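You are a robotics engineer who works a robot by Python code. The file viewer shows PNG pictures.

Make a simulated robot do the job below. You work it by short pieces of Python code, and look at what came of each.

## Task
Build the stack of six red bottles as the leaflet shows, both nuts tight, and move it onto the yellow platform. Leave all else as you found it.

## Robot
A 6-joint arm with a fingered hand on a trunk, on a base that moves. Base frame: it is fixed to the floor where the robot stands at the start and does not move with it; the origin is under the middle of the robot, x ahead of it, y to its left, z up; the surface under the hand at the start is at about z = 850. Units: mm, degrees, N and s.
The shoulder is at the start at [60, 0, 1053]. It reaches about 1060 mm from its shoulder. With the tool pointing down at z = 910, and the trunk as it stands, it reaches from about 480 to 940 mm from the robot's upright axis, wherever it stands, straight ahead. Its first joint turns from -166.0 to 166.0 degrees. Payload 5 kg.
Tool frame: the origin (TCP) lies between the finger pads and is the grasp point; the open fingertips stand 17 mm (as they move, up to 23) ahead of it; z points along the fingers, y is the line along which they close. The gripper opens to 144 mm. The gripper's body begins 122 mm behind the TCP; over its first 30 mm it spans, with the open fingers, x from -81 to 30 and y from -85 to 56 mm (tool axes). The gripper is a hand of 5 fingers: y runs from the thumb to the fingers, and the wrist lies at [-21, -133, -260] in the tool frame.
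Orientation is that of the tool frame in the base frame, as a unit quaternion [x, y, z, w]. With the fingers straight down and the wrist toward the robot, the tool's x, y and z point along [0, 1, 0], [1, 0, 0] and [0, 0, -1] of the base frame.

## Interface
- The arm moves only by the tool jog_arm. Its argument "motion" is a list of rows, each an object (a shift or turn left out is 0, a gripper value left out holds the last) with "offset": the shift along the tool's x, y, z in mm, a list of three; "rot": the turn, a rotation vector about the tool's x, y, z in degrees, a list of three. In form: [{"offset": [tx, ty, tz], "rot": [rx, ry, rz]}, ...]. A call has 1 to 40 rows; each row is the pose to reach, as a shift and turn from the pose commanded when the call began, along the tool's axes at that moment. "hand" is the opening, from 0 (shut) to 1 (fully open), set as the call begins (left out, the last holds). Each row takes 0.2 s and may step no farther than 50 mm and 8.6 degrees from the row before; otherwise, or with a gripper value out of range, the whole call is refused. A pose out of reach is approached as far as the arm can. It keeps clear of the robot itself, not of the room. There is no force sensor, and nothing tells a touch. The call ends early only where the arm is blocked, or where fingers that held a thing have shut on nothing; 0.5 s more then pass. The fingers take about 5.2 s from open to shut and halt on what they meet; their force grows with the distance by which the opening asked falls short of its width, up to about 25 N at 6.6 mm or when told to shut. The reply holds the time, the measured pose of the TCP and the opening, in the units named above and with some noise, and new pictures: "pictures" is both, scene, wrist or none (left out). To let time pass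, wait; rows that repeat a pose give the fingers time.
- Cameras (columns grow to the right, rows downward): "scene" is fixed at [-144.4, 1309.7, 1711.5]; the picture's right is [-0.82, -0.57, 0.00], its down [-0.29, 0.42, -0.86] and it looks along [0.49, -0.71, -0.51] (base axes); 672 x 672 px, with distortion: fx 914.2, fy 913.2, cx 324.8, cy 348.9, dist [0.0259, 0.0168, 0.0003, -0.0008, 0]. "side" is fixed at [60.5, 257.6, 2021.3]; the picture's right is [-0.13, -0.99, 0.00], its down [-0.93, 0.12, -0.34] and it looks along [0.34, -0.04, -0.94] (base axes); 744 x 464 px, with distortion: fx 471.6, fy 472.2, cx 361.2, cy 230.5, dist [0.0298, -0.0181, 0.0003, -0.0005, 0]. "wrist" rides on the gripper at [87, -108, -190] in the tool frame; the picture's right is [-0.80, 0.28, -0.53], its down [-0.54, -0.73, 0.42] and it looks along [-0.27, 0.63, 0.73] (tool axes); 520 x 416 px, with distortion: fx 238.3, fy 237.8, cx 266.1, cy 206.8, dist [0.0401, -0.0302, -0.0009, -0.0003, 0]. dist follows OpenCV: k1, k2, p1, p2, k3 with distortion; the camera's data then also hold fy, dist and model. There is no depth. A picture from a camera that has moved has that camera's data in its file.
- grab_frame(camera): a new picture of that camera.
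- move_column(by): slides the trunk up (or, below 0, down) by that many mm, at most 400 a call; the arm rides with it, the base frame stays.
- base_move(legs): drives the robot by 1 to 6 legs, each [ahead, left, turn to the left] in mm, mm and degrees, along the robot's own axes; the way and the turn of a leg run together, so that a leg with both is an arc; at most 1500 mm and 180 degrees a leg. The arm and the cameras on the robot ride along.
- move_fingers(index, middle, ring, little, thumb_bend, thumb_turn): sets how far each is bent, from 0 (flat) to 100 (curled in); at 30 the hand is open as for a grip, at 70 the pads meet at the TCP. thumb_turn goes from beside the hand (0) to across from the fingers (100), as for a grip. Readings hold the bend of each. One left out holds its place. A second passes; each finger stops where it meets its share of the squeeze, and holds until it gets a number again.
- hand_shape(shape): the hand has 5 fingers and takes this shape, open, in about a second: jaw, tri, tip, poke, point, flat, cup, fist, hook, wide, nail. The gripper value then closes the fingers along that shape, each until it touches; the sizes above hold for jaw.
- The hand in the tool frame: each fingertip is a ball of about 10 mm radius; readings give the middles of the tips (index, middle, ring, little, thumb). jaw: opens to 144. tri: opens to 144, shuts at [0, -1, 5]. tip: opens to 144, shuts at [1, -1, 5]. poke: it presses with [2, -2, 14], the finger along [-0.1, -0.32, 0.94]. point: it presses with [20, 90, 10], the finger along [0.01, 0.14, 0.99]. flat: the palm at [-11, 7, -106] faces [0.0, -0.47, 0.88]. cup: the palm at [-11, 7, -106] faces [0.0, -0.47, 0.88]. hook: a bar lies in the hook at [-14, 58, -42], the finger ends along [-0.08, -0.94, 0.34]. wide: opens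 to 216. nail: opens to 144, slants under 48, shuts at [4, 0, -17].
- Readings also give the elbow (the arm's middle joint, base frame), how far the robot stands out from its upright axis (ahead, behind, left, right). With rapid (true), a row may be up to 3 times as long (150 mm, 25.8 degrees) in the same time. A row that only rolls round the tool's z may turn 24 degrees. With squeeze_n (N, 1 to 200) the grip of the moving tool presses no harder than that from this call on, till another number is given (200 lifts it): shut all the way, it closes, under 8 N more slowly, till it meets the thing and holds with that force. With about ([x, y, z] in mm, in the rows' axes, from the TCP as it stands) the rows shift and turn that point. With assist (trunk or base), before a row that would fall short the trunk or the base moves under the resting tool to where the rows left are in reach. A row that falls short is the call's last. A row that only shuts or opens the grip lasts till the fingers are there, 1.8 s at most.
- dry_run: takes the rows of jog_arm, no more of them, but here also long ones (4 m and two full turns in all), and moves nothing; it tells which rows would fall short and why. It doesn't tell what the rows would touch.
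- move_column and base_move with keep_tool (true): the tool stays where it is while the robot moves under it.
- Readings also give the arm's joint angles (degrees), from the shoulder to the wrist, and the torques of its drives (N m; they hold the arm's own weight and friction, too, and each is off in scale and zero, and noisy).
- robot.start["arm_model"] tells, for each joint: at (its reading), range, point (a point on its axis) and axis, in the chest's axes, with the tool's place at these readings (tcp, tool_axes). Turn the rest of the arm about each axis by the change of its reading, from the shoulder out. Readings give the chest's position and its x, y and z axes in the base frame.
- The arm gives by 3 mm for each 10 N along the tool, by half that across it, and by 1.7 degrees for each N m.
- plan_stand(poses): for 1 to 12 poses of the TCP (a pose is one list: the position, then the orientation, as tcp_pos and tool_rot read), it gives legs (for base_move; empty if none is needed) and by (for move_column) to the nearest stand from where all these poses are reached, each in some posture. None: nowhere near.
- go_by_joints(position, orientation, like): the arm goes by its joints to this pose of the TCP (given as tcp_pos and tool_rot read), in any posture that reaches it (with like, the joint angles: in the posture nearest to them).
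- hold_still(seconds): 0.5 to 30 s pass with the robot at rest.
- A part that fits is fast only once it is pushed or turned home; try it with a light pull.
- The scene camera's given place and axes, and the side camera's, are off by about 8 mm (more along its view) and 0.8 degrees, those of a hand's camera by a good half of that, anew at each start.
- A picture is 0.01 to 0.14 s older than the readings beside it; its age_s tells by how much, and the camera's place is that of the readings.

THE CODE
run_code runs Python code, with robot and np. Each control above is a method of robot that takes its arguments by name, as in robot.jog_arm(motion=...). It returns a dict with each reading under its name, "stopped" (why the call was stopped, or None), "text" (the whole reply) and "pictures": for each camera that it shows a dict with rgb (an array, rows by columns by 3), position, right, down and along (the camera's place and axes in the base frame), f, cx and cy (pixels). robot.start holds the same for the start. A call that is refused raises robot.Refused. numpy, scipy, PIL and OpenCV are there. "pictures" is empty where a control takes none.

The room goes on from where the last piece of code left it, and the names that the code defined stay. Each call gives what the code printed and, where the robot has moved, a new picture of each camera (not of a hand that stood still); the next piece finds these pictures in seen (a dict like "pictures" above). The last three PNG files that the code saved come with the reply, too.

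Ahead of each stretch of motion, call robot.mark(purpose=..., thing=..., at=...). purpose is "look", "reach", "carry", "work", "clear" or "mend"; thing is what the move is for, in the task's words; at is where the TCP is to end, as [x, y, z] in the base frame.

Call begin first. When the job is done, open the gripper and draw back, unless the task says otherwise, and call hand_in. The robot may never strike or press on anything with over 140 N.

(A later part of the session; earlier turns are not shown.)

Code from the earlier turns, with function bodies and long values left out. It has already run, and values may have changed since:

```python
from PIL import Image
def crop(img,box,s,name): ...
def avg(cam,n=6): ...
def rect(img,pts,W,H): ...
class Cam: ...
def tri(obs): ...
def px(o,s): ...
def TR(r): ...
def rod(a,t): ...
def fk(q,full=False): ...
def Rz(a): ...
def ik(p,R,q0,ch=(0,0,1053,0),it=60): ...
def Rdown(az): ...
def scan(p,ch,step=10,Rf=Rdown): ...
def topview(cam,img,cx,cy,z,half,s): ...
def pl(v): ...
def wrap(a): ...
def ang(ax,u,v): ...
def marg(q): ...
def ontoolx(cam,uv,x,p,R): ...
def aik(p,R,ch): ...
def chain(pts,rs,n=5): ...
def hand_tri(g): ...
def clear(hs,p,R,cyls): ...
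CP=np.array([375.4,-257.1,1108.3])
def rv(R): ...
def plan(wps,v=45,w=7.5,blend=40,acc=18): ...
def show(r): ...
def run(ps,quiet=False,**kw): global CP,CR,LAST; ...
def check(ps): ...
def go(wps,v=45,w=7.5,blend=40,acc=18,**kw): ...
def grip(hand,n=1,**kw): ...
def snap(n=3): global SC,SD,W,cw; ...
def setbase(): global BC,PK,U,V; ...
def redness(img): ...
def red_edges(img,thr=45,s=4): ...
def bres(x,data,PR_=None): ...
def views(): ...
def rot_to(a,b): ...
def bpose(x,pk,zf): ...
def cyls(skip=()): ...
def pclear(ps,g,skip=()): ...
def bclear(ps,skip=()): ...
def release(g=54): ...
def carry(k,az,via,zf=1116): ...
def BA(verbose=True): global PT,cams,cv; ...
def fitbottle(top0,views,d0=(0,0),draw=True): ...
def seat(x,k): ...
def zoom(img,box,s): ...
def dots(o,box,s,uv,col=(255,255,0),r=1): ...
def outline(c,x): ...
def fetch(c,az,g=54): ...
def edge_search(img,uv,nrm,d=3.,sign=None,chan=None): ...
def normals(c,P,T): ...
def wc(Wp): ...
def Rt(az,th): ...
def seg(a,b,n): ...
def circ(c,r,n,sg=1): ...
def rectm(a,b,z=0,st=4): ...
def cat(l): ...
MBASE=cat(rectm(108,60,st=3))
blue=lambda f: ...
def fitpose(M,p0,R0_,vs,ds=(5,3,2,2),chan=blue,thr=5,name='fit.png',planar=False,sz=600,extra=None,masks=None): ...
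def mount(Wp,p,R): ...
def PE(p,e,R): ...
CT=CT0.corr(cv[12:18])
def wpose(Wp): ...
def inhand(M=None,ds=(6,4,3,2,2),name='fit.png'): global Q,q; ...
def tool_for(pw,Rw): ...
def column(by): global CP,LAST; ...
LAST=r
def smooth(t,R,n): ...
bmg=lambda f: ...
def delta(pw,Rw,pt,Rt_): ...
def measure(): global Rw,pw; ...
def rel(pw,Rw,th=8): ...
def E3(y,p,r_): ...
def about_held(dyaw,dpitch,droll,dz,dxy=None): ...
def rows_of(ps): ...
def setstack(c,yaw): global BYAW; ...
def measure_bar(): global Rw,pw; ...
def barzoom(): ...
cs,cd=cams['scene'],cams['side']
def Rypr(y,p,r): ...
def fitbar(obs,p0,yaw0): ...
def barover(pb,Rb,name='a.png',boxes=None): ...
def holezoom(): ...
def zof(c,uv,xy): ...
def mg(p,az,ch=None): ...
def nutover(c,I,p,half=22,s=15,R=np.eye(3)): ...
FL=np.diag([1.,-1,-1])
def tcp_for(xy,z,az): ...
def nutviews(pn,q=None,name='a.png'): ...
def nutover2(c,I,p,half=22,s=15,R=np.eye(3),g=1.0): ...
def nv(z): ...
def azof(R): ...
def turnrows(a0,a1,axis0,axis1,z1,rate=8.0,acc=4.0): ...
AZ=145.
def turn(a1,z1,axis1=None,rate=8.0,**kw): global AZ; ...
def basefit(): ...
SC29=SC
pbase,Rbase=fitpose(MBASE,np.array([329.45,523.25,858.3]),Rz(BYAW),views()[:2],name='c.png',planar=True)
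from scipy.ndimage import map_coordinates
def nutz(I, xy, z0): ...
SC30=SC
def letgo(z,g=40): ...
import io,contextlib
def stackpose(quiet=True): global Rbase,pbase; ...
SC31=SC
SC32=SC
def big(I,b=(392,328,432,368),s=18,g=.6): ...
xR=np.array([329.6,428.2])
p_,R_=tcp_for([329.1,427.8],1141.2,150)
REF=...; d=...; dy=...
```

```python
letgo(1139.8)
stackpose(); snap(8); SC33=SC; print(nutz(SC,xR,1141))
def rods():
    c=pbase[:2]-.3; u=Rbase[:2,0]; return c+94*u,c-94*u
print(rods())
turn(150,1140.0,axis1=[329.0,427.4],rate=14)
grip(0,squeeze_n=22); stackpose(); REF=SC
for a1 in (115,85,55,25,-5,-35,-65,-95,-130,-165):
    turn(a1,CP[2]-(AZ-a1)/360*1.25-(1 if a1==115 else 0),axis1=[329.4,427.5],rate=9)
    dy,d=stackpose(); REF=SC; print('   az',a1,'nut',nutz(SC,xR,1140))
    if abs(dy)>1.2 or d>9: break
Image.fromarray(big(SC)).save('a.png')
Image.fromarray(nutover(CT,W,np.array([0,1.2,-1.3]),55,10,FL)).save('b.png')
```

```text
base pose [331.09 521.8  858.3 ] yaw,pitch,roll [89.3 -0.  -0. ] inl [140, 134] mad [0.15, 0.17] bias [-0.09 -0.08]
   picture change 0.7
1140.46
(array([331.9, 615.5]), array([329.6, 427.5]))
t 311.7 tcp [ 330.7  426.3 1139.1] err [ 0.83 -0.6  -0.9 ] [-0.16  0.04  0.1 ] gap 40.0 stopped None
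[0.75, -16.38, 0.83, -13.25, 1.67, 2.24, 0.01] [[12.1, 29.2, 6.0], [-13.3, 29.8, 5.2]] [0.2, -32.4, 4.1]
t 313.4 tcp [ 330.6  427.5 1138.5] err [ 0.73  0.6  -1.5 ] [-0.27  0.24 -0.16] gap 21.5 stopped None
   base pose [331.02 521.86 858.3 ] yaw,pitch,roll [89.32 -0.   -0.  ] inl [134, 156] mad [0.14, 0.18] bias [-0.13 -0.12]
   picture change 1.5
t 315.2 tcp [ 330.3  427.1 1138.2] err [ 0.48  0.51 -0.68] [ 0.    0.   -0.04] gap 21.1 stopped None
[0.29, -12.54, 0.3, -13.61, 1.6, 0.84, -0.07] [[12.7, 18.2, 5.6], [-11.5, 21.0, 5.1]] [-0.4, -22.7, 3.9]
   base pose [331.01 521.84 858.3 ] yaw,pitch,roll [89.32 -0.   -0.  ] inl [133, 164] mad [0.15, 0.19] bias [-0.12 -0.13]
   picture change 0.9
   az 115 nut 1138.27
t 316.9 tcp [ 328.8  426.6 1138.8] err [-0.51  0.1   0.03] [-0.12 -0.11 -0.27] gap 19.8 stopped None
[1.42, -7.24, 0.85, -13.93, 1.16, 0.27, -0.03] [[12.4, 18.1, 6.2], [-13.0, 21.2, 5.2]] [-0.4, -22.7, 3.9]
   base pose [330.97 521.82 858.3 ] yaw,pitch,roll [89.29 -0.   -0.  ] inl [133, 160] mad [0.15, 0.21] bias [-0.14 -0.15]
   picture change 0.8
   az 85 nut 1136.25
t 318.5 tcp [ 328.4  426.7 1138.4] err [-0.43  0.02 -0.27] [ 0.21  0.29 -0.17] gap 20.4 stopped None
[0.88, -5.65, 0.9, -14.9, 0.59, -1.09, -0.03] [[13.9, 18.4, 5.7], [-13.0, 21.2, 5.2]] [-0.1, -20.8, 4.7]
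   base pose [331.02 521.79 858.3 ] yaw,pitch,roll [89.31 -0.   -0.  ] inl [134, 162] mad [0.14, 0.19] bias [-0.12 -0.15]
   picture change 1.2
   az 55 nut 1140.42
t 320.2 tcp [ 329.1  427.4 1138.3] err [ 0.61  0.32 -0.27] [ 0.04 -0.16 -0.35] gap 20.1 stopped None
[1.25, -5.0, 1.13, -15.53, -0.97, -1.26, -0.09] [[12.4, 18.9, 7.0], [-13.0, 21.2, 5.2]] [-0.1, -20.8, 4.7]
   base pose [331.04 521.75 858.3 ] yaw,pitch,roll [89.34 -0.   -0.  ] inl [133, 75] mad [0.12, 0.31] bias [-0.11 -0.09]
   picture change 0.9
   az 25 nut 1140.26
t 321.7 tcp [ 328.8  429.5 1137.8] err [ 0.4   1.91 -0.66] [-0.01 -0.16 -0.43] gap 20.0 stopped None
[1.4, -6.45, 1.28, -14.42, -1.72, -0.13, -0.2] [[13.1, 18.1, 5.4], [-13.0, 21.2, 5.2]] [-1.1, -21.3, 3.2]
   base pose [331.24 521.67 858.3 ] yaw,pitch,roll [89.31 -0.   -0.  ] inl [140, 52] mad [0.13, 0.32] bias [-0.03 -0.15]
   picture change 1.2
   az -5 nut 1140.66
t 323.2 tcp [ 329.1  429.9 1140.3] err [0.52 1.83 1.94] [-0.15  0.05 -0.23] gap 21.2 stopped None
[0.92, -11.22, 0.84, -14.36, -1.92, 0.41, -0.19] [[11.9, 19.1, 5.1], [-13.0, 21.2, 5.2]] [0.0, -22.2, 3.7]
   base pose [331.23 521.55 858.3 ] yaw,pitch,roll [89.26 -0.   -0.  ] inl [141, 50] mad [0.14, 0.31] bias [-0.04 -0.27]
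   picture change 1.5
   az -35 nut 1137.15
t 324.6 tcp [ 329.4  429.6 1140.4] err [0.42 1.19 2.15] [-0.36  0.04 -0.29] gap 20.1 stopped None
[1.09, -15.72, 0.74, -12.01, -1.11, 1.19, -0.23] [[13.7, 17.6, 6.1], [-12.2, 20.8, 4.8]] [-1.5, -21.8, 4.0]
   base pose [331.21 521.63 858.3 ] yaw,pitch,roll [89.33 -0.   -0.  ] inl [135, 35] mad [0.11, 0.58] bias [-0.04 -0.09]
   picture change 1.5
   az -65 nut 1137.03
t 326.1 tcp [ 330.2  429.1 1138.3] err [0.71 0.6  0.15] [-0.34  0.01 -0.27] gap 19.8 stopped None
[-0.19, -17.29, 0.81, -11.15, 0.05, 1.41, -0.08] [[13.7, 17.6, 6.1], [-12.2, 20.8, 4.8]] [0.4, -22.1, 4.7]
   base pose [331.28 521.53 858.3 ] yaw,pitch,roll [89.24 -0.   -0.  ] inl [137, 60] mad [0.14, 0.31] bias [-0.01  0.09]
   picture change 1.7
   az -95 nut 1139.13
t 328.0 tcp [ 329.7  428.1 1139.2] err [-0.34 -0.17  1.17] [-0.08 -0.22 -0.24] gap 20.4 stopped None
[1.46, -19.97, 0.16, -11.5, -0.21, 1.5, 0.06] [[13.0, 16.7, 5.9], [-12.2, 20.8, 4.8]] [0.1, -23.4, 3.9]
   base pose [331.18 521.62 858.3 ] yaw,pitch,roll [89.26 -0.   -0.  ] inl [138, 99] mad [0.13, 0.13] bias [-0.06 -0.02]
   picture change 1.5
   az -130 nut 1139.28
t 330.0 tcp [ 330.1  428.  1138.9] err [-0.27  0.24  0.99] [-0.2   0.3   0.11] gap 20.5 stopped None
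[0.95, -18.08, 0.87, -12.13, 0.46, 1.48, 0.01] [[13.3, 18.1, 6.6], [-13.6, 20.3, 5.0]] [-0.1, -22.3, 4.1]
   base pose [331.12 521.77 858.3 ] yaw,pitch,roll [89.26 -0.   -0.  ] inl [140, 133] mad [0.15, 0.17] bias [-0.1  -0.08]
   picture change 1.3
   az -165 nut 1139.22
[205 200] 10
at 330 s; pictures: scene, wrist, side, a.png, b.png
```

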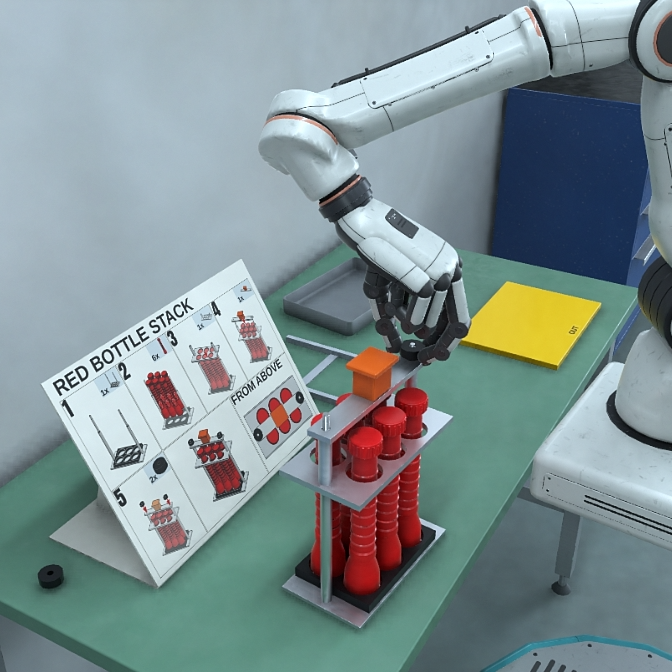

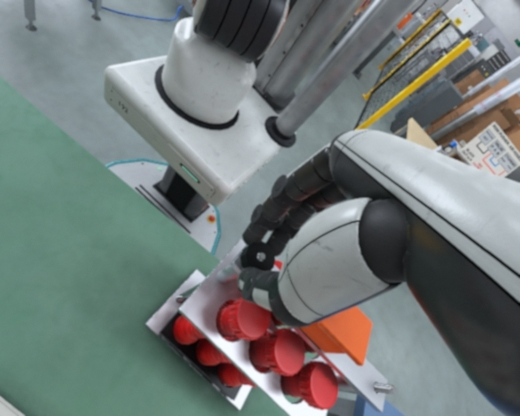

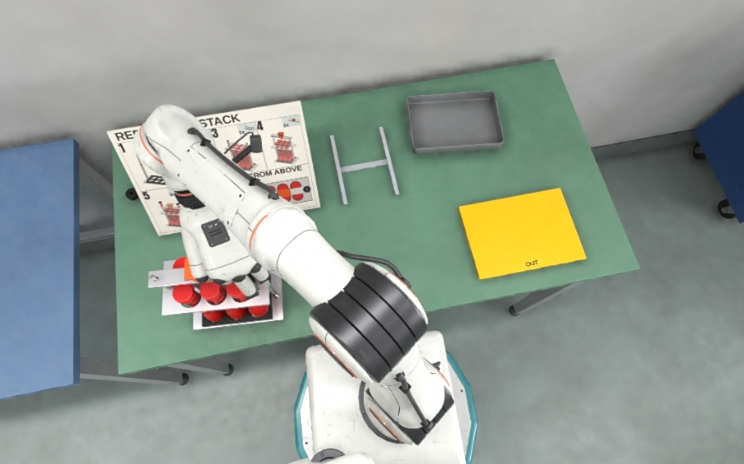

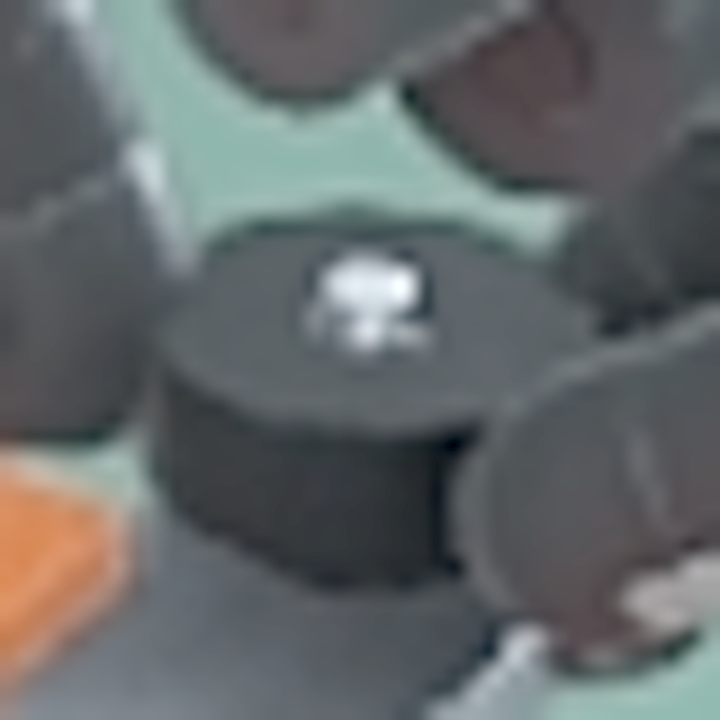

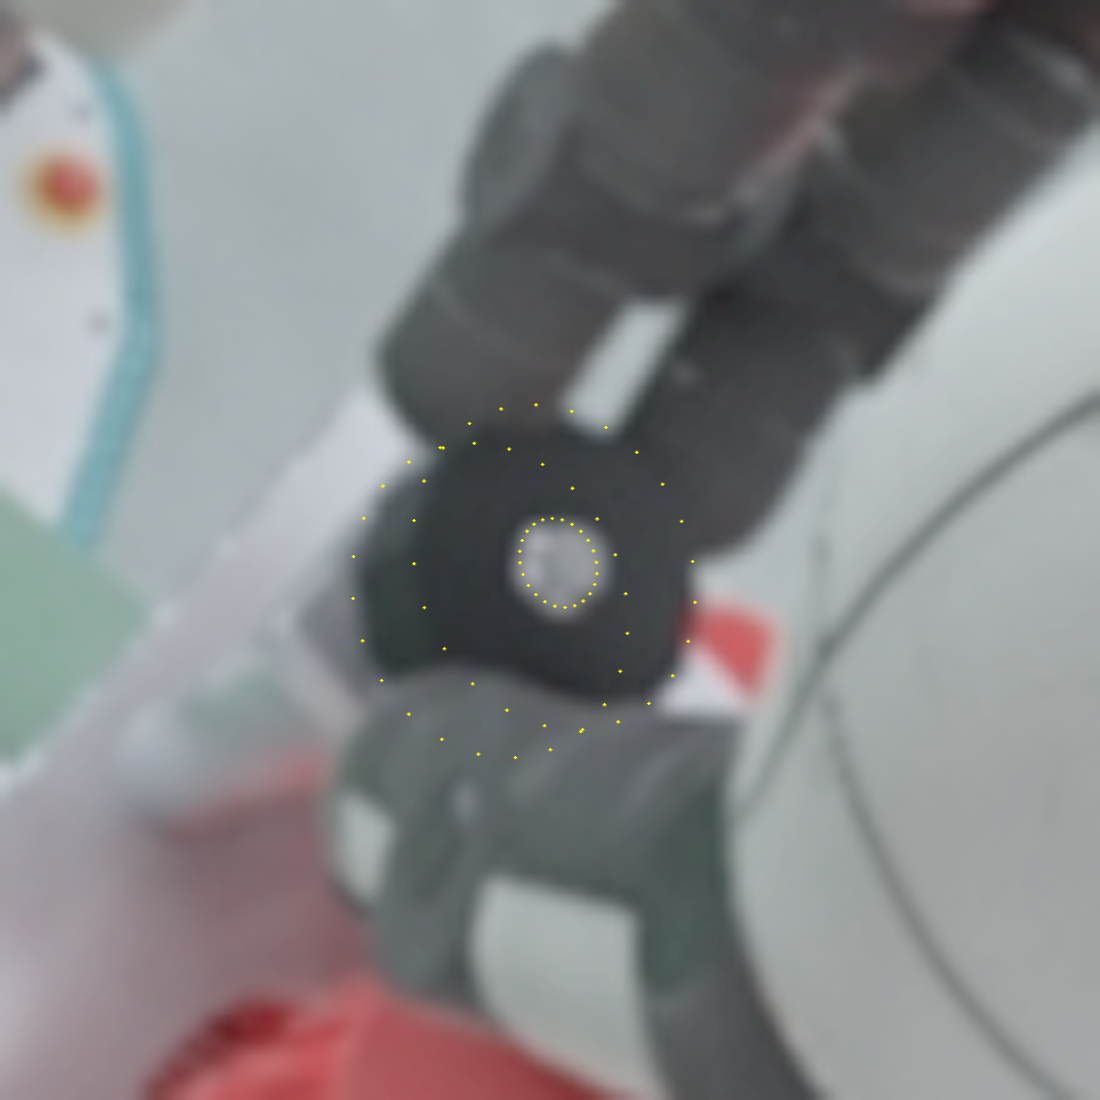

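```python
letgo(1139.0)
snap(8); SC34=SC; print(nutz(SC,xR,1140))
turn(150,1140.0,axis1=[329.0,427.4],rate=14)
grip(0,squeeze_n=22); stackpose(); REF=SC
for a1 in (110,70,30,-10,-50,-90,-130,-165):
    turn(a1,CP[2]-(AZ-a1)/360*1.35-(1 if a1==110 else 0),axis1=[329.4,427.5],rate=9)
    dy,d=stackpose(); REF=SC; print('   az',a1,'nut',nutz(SC,xR,1139))
    if abs(dy)>1.2 or d>9: break
Image.fromarray(big(SC)).save('a.png')
Image.fromarray(nutover(CT,W,np.array([0,1.2,-1.3]),55,10,FL)).save('b.png')
```

```text
t 331.6 tcp [ 331.5  426.8 1138.7] err [ 1.13 -0.96 -0.3 ] [-0.18  0.14  0.21] gap 40.8 stopped None
1138.92
t 337.7 tcp [ 330.1  427.7 1139.5] err [ 0.23  0.8  -0.5 ] [-0.04 -0.16 -0.16] gap 40.3 stopped None
[-0.25, -16.78, 0.21, -12.92, 1.63, 2.18, 0.05] [[12.0, 29.5, 6.1], [-13.2, 29.8, 5.4]] [-0.3, -31.3, 3.8]
t 339.2 tcp [ 330.2  427.4 1139.1] err [ 0.33  0.5  -0.9 ] [ 0.    0.   -0.25] gap 21.4 stopped None
   base pose [331.   521.79 858.3 ] yaw,pitch,roll [89.27 -0.   -0.  ] inl [137, 156] mad [0.14, 0.18] bias [-0.16 -0.14]
   picture change 1.4
t 341.1 tcp [ 329.6  427.9 1139.8] err [-0.14  1.34  0.95] [-0.09 -0.13 -0.3 ] gap 19.7 stopped None
[0.99, -11.66, 0.45, -13.77, 1.3, 0.82, -0.1] [[13.0, 18.8, 6.1], [-13.0, 19.8, 5.1]] [-0.3, -22.4, 4.1]
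   base pose [331.   521.77 858.3 ] yaw,pitch,roll [89.25 -0.   -0.  ] inl [137, 164] mad [0.15, 0.2] bias [-0.16 -0.15]
   picture change 1.5
   az 110 nut 1139.13
t 343.0 tcp [ 329.2  427.7 1139.7] err [0.14 1.14 1.  ] [0.   0.   0.08] gap 19.9 stopped None
[0.72, -6.7, 0.68, -14.37, 0.85, -0.32, -0.01] [[13.0, 18.8, 6.1], [-12.0, 20.7, 5.2]] [-0.3, -22.4, 4.1]
   base pose [331.05 521.73 858.3 ] yaw,pitch,roll [89.27 -0.   -0.  ] inl [136, 152] mad [0.13, 0.21] bias [-0.14 -0.11]
   picture change 1.2
   az 70 nut 1139.21
t 344.7 tcp [ 328.7  426.9 1138.6] err [ 0.17 -0.1   0.05] [ 0.35 -0.07 -0.1 ] gap 20.1 stopped None
[0.6, -4.07, 0.54, -15.25, -0.56, -1.49, -0.17] [[13.0, 18.8, 6.1], [-12.6, 20.2, 5.0]] [0.9, -20.9, 3.6]
   base pose [331.08 521.64 858.3 ] yaw,pitch,roll [89.25 -0.   -0.  ] inl [139, 98] mad [0.13, 0.25] bias [-0.13 -0.07]
   picture change 1.2
   az 30 nut 1138.93
t 346.6 tcp [ 328.9  427.9 1139. ] err [0.48 0.23 0.6 ] [-0.01 -0.16 -0.07] gap 20.1 stopped None
[1.54, -6.55, 0.61, -14.47, -1.58, 0.02, -0.12] [[13.0, 18.8, 6.1], [-12.6, 20.2, 5.0]] [1.1, -22.4, 4.5]
   base pose [331.23 521.59 858.3 ] yaw,pitch,roll [89.24 -0.   -0.  ] inl [136, 47] mad [0.14, 0.29] bias [-0.04 -0.16]
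   picture change 1.4
   az -10 nut 1139.21
t 348.5 tcp [ 330.   429.2 1138.8] err [1.24 0.93 0.55] [-0.07 -0.15 -0.23] gap 20.0 stopped None
[1.08, -12.1, 1.18, -13.7, -1.71, 0.34, -0.1] [[13.0, 18.8, 6.1], [-12.6, 20.2, 5.0]] [-0.5, -21.5, 3.6]
   base pose [331.13 521.63 858.3 ] yaw,pitch,roll [89.26 -0.   -0.  ] inl [138, 41] mad [0.13, 0.31] bias [-0.07 -0.11]
   picture change 1.5
   az -50 nut 1137.59
t 350.3 tcp [ 330.1  428.2 1138.2] err [ 0.7 -0.3  0.1] [-0.23  0.11 -0.23] gap 20.8 stopped None
[-0.45, -16.29, 1.13, -11.89, -0.25, 0.92, -0.09] [[12.3, 17.9, 6.2], [-11.8, 20.3, 4.9]] [-0.5, -21.5, 3.6]
   base pose [331.18 521.61 858.3 ] yaw,pitch,roll [89.22 -0.   -0.  ] inl [139, 61] mad [0.14, 0.27] bias [-0.04  0.05]
   picture change 1.3
   az -90 nut 1138.12
t 352.0 tcp [ 330.5  428.  1137.7] err [ 0.46 -0.27 -0.25] [-0.28  0.23  0.01] gap 20.5 stopped None
[0.25, -18.64, 0.86, -12.16, 0.49, 1.52, -0.08] [[12.3, 17.9, 6.2], [-11.8, 20.3, 4.9]] [-1.2, -21.4, 3.9]
   base pose [331.17 521.61 858.3 ] yaw,pitch,roll [89.24 -0.   -0.  ] inl [137, 101] mad [0.13, 0.14] bias [-0.06 -0.02]
   picture change 1.3
   az -130 nut 1138.45
t 353.6 tcp [ 331.   425.7 1138.8] err [ 0.63 -2.06  0.98] [-0.18  0.14  0.11] gap 20.7 stopped None
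[-0.57, -18.51, 0.69, -12.32, 2.15, 2.45, 0.02] [[12.4, 17.8, 6.1], [-12.6, 20.2, 5.3]] [-3.3, -21.8, 2.9]
   base pose [331.13 521.73 858.3 ] yaw,pitch,roll [89.24 -0.   -0.  ] inl [141, 136] mad [0.13, 0.18] bias [-0.09 -0.06]
   picture change 0.8
   az -165 nut 1138.41
[205 200] 10
at 354 s; pictures: scene, wrist, side, a.png, b.png
```

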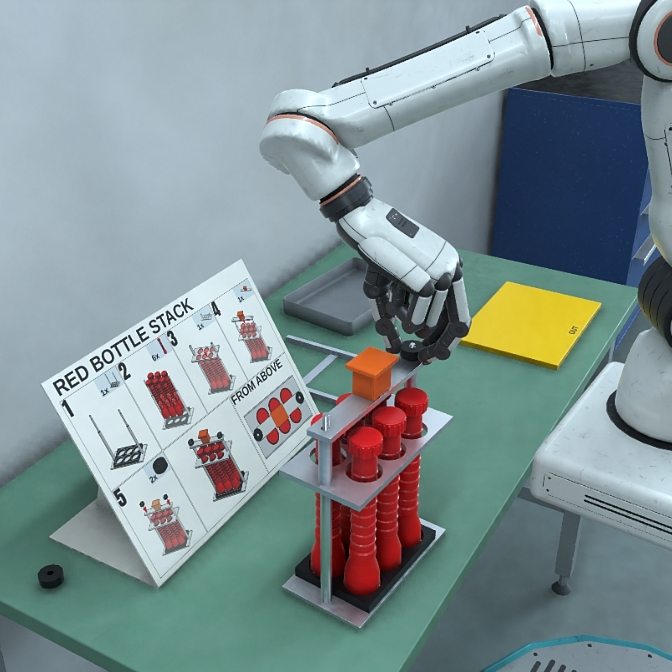

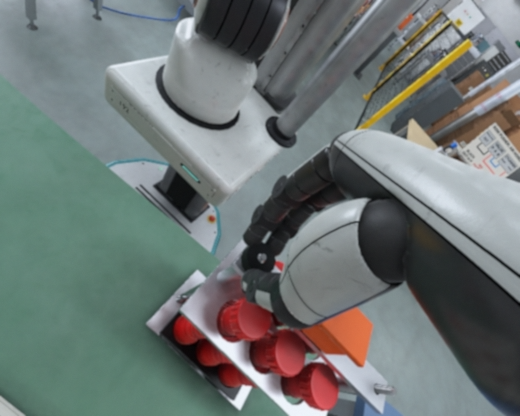

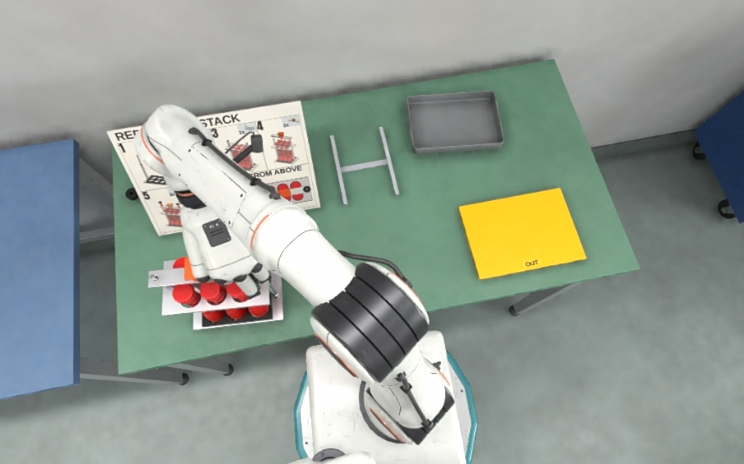

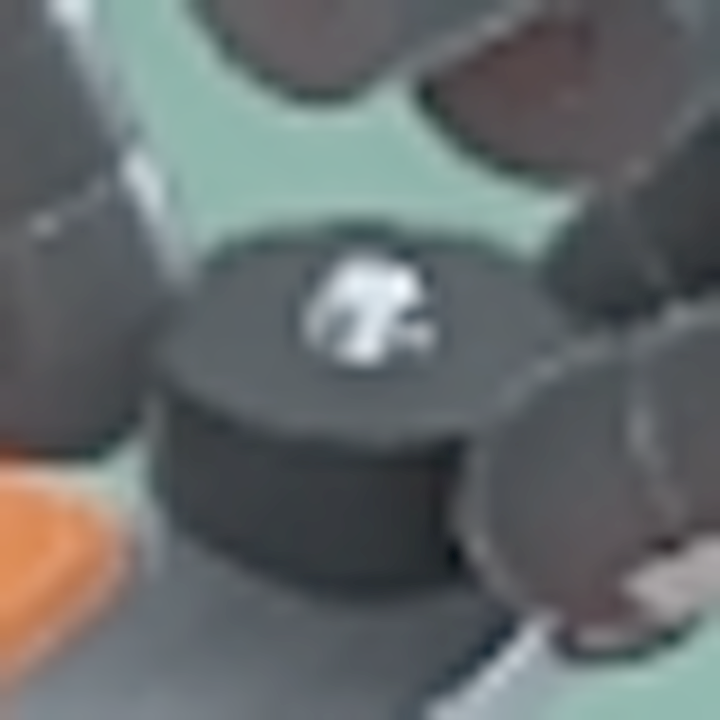

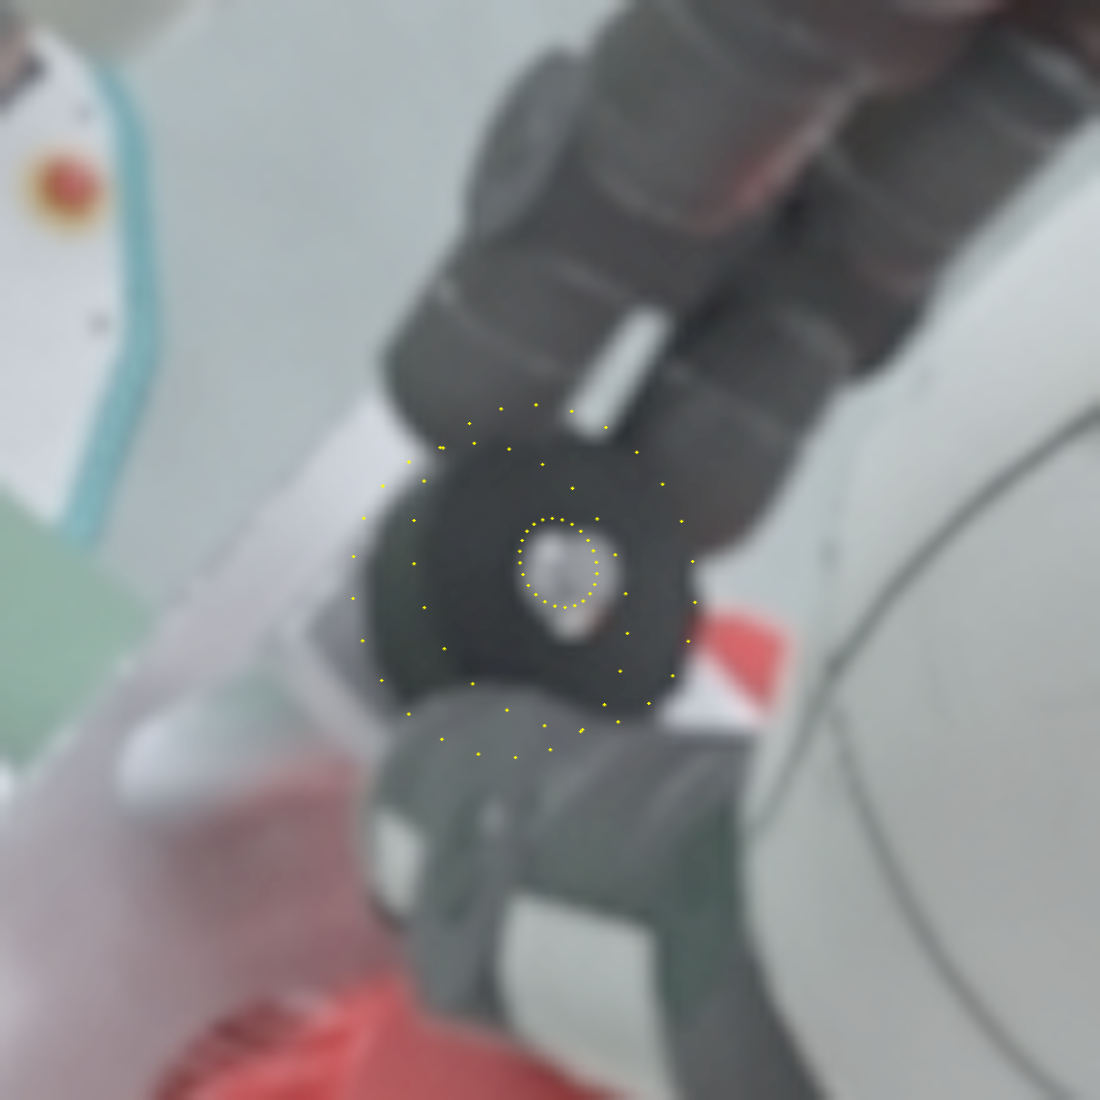

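```python
SC35,W35=SC,W
print(LAST['bend'])
turn(-177,CP[2],rate=5,squeeze_n=200,hand=0)
dy,d=stackpose(); REF=SC; print('nut',nutz(SC,xR,1139),LAST['bend'])
snap(8)
Image.fromarray(np.hstack([big(SC35),big(SC)])).save('a.png')
Image.fromarray(np.hstack([nutover(CT,w_,np.array([0,1.2,-1.3]),45,8,FL) for w_ in (W35,W)])).save('b.png')
```

```text
[66.0, 64.0, 100.0, 100.0, 63.0, 100.0]
t 354.9 tcp [ 330.6  425.5 1138.8] err [ 0.2  -2.05  0.98] [0.   0.   0.56] gap 20.3 stopped None
[-0.74, -17.75, 0.66, -12.0, 1.82, 2.35, 0.24] [[13.3, 17.9, 5.1], [-11.5, 20.1, 4.2]] [-3.1, -21.7, 4.0]
   base pose [331.05 521.74 858.3 ] yaw,pitch,roll [89.26 -0.   -0.  ] inl [139, 156] mad [0.13, 0.17] bias [-0.12 -0.11]
   picture change 0.7
nut 1136.85 [66.0, 65.0, 100.0, 100.0, 63.0, 100.0]
[215 210] 8
[215 210] 8
at 355 s; pictures: scene, wrist, side, a.png, b.png
```

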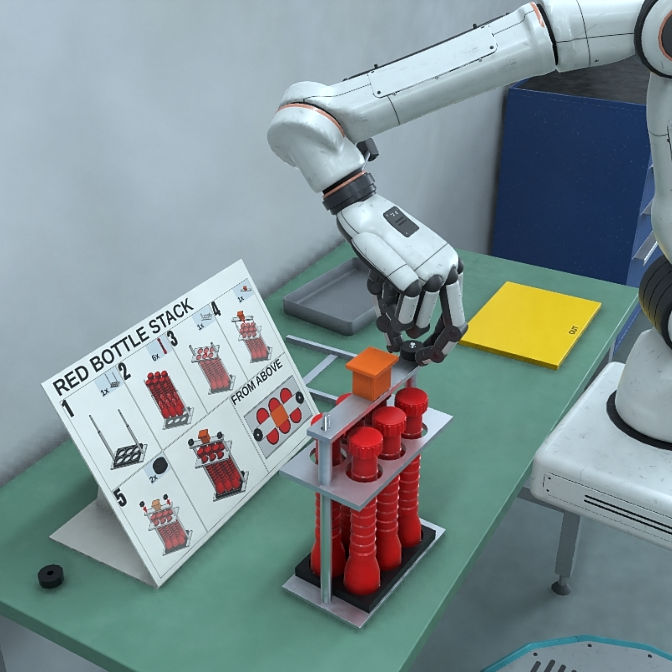

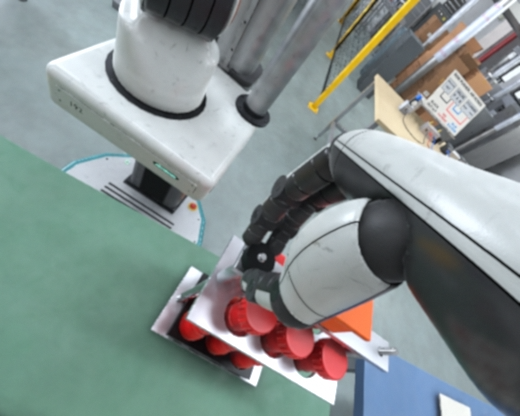

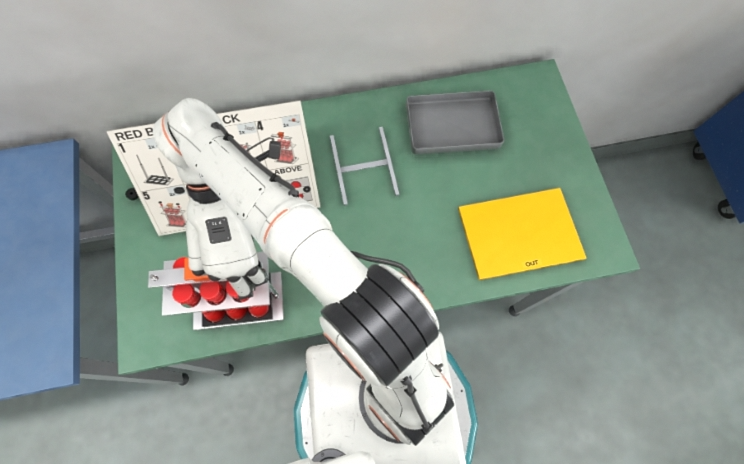

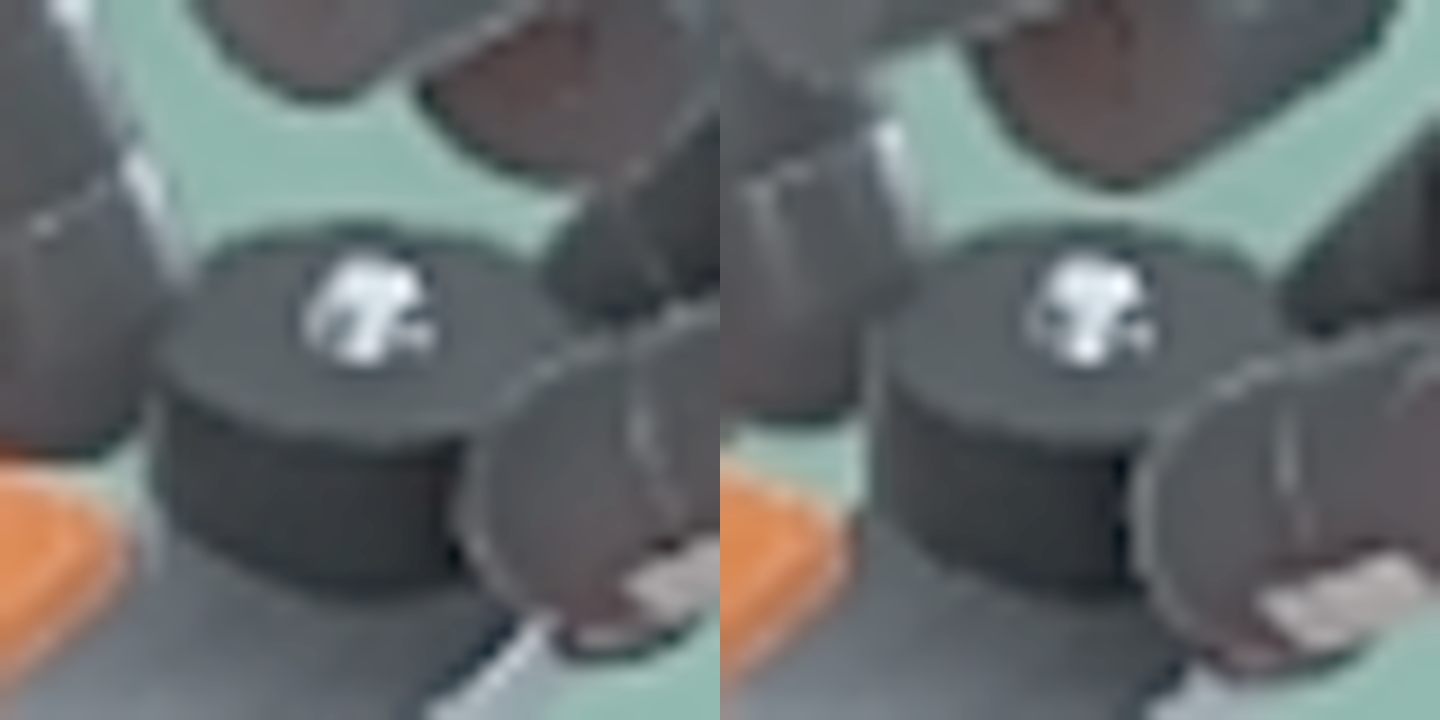

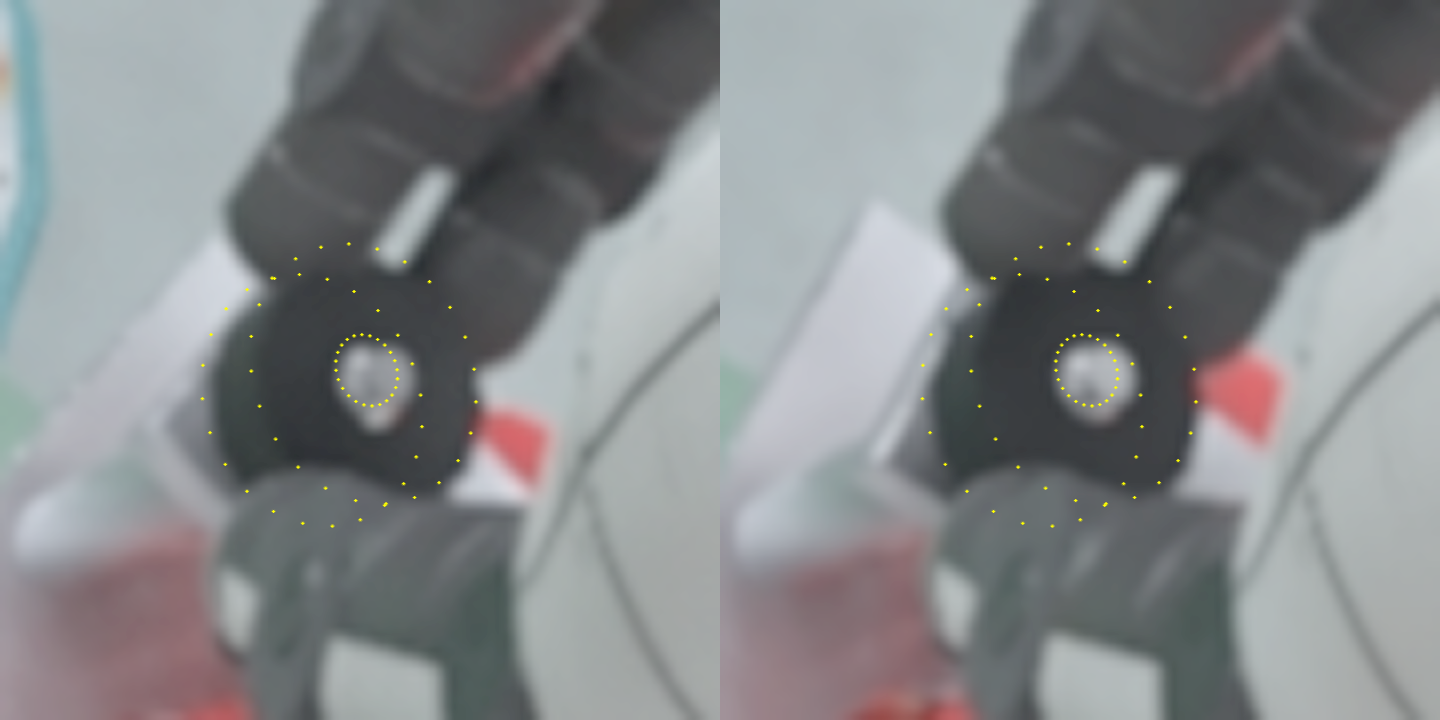

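```python
SC36,W36=SC,W
def prof(I,c,p,angs,R=np.eye(3),ch=1):
    g=I['rgb'][:,:,ch].astype(float); rs=np.arange(10.5,20,.02); out=[]
    for a in angs:
        uv=c.proj(np.array([p+R@[r*np.cos(a),r*np.sin(a),0] for r in rs])); v=map_coordinates(g,[uv[:,1],uv[:,0]],order=3)
        h=(v[:20].mean()+v[-20:].mean())/2; out.append(rs[np.argmax(v>h)])
    return np.array(out)
xR=rods()[1]; d=xR-cs.c[:2]; a0=np.arctan2(d[1],d[0]); A=a0+np.radians(np.arange(-45,46,3))
with np.printoptions(precision=2,linewidth=250):
    for I in (SC35,SC36): print(prof(I,cs,np.r_[xR,1138.2],A))
dd=np.clip(128+4*(SC36['rgb'].astype(float)-SC35['rgb']),0,255).astype(np.uint8)
Image.fromarray(zoom(dd,(392,328,432,368),18)).save('a.png')
```

```text
[10.5  10.5  14.58 15.44 15.74 15.78 15.78 15.52 15.18 15.06 14.74 14.38 14.4  15.06 15.72 15.94 15.96 15.94 15.92 15.7  15.32 15.02 15.04 15.22 15.4  15.46 15.44 15.44 15.58 15.62 15.42]
[15.24 15.6  15.7  15.84 15.66 15.2  15.   15.14 15.26 15.16 14.72 14.24 14.02 10.5  10.5  10.5  10.5  15.16 15.48 15.5  15.34 15.34 15.52 15.62 15.56 15.48 15.4  15.16 14.92 14.66 13.94]
at 355 s; pictures: a.png
```

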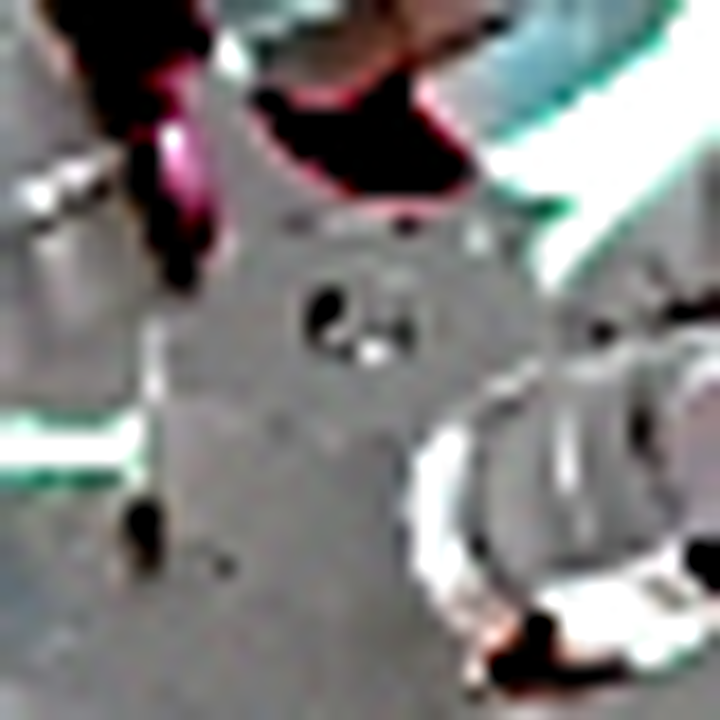

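```python
letgo(1138.8)
dy,d=stackpose(); snap(8); SC37=SC; print('nut',nutz(SC,xR,1139))
turn(70,1139.3,axis1=[329.5,427.4],rate=14)
snap(8); SC38=SC
grip(0,squeeze_n=200); stackpose(); REF=SC; snap(8); SC39,W39=SC,W
turn(45,1138.3,rate=7)
dy,d=stackpose(); REF=SC; snap(8); SC40,W40=SC,W; print('nut',nutz(SC,xR,1139))
def dif(a,b,bx=(392,328,432,368),s=18): return zoom(np.clip(128+4*(b['rgb'].astype(float)-a['rgb']),0,255).astype(np.uint8),bx,s)
Image.fromarray(np.vstack([np.hstack([big(SC39),big(SC40)]),np.hstack([dif(SC38,SC39),dif(SC39,SC40)])])).save('a.png')
Image.fromarray(np.hstack([nutover(CT,w_,np.array([0,1.2,-1.3]),45,8,FL) for w_ in (W39,W)])).save('b.png')
```

```text
t 356.5 tcp [ 331.5  428.7 1138.4] err [ 1.1   1.15 -0.4 ] [-0.    0.16 -0.08] gap 41.2 stopped None
   base pose [331.04 521.74 858.3 ] yaw,pitch,roll [89.27 -0.   -0.  ] inl [137, 161] mad [0.14, 0.18] bias [-0.12 -0.11]
   picture change 0.7
nut 1136.32
t 361.5 tcp [ 328.4  427.5 1139.2] err [-0.76  1.04 -0.1 ] [-0.04 -0.23  0.19] gap 41.2 stopped None
[1.53, -6.9, 1.42, -15.99, 1.52, -0.44, -0.06] [[12.0, 30.5, 6.2], [-10.8, 30.1, 5.9]] [-0.6, -31.4, 3.6]
t 363.2 tcp [ 329.4  427.  1139. ] err [ 0.24  0.54 -0.3 ] [ 0.09 -0.13 -0.04] gap 22.0 stopped None
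   base pose [331.   521.74 858.3 ] yaw,pitch,roll [89.22 -0.   -0.  ] inl [136, 153] mad [0.13, 0.22] bias [-0.16 -0.13]
   picture change 1.5
t 364.9 tcp [ 325.9  427.9 1138.8] err [-2.89  1.21  0.5 ] [ 0.17 -0.19  0.59] gap 20.2 stopped None
[3.08, -4.7, 1.04, -15.9, -0.64, -2.46, 0.01] [[14.3, 16.4, 5.0], [-12.1, 21.2, 5.3]] [-7.6, -20.9, 3.9]
   base pose [331.18 521.69 858.3 ] yaw,pitch,roll [89.24 -0.   -0.  ] inl [141, 130] mad [0.13, 0.25] bias [-0.08 -0.07]
   picture change 1.6
nut 1138.38
[215 210] 8
[215 210] 8
at 365 s; pictures: scene, wrist, side, a.png, b.png
```

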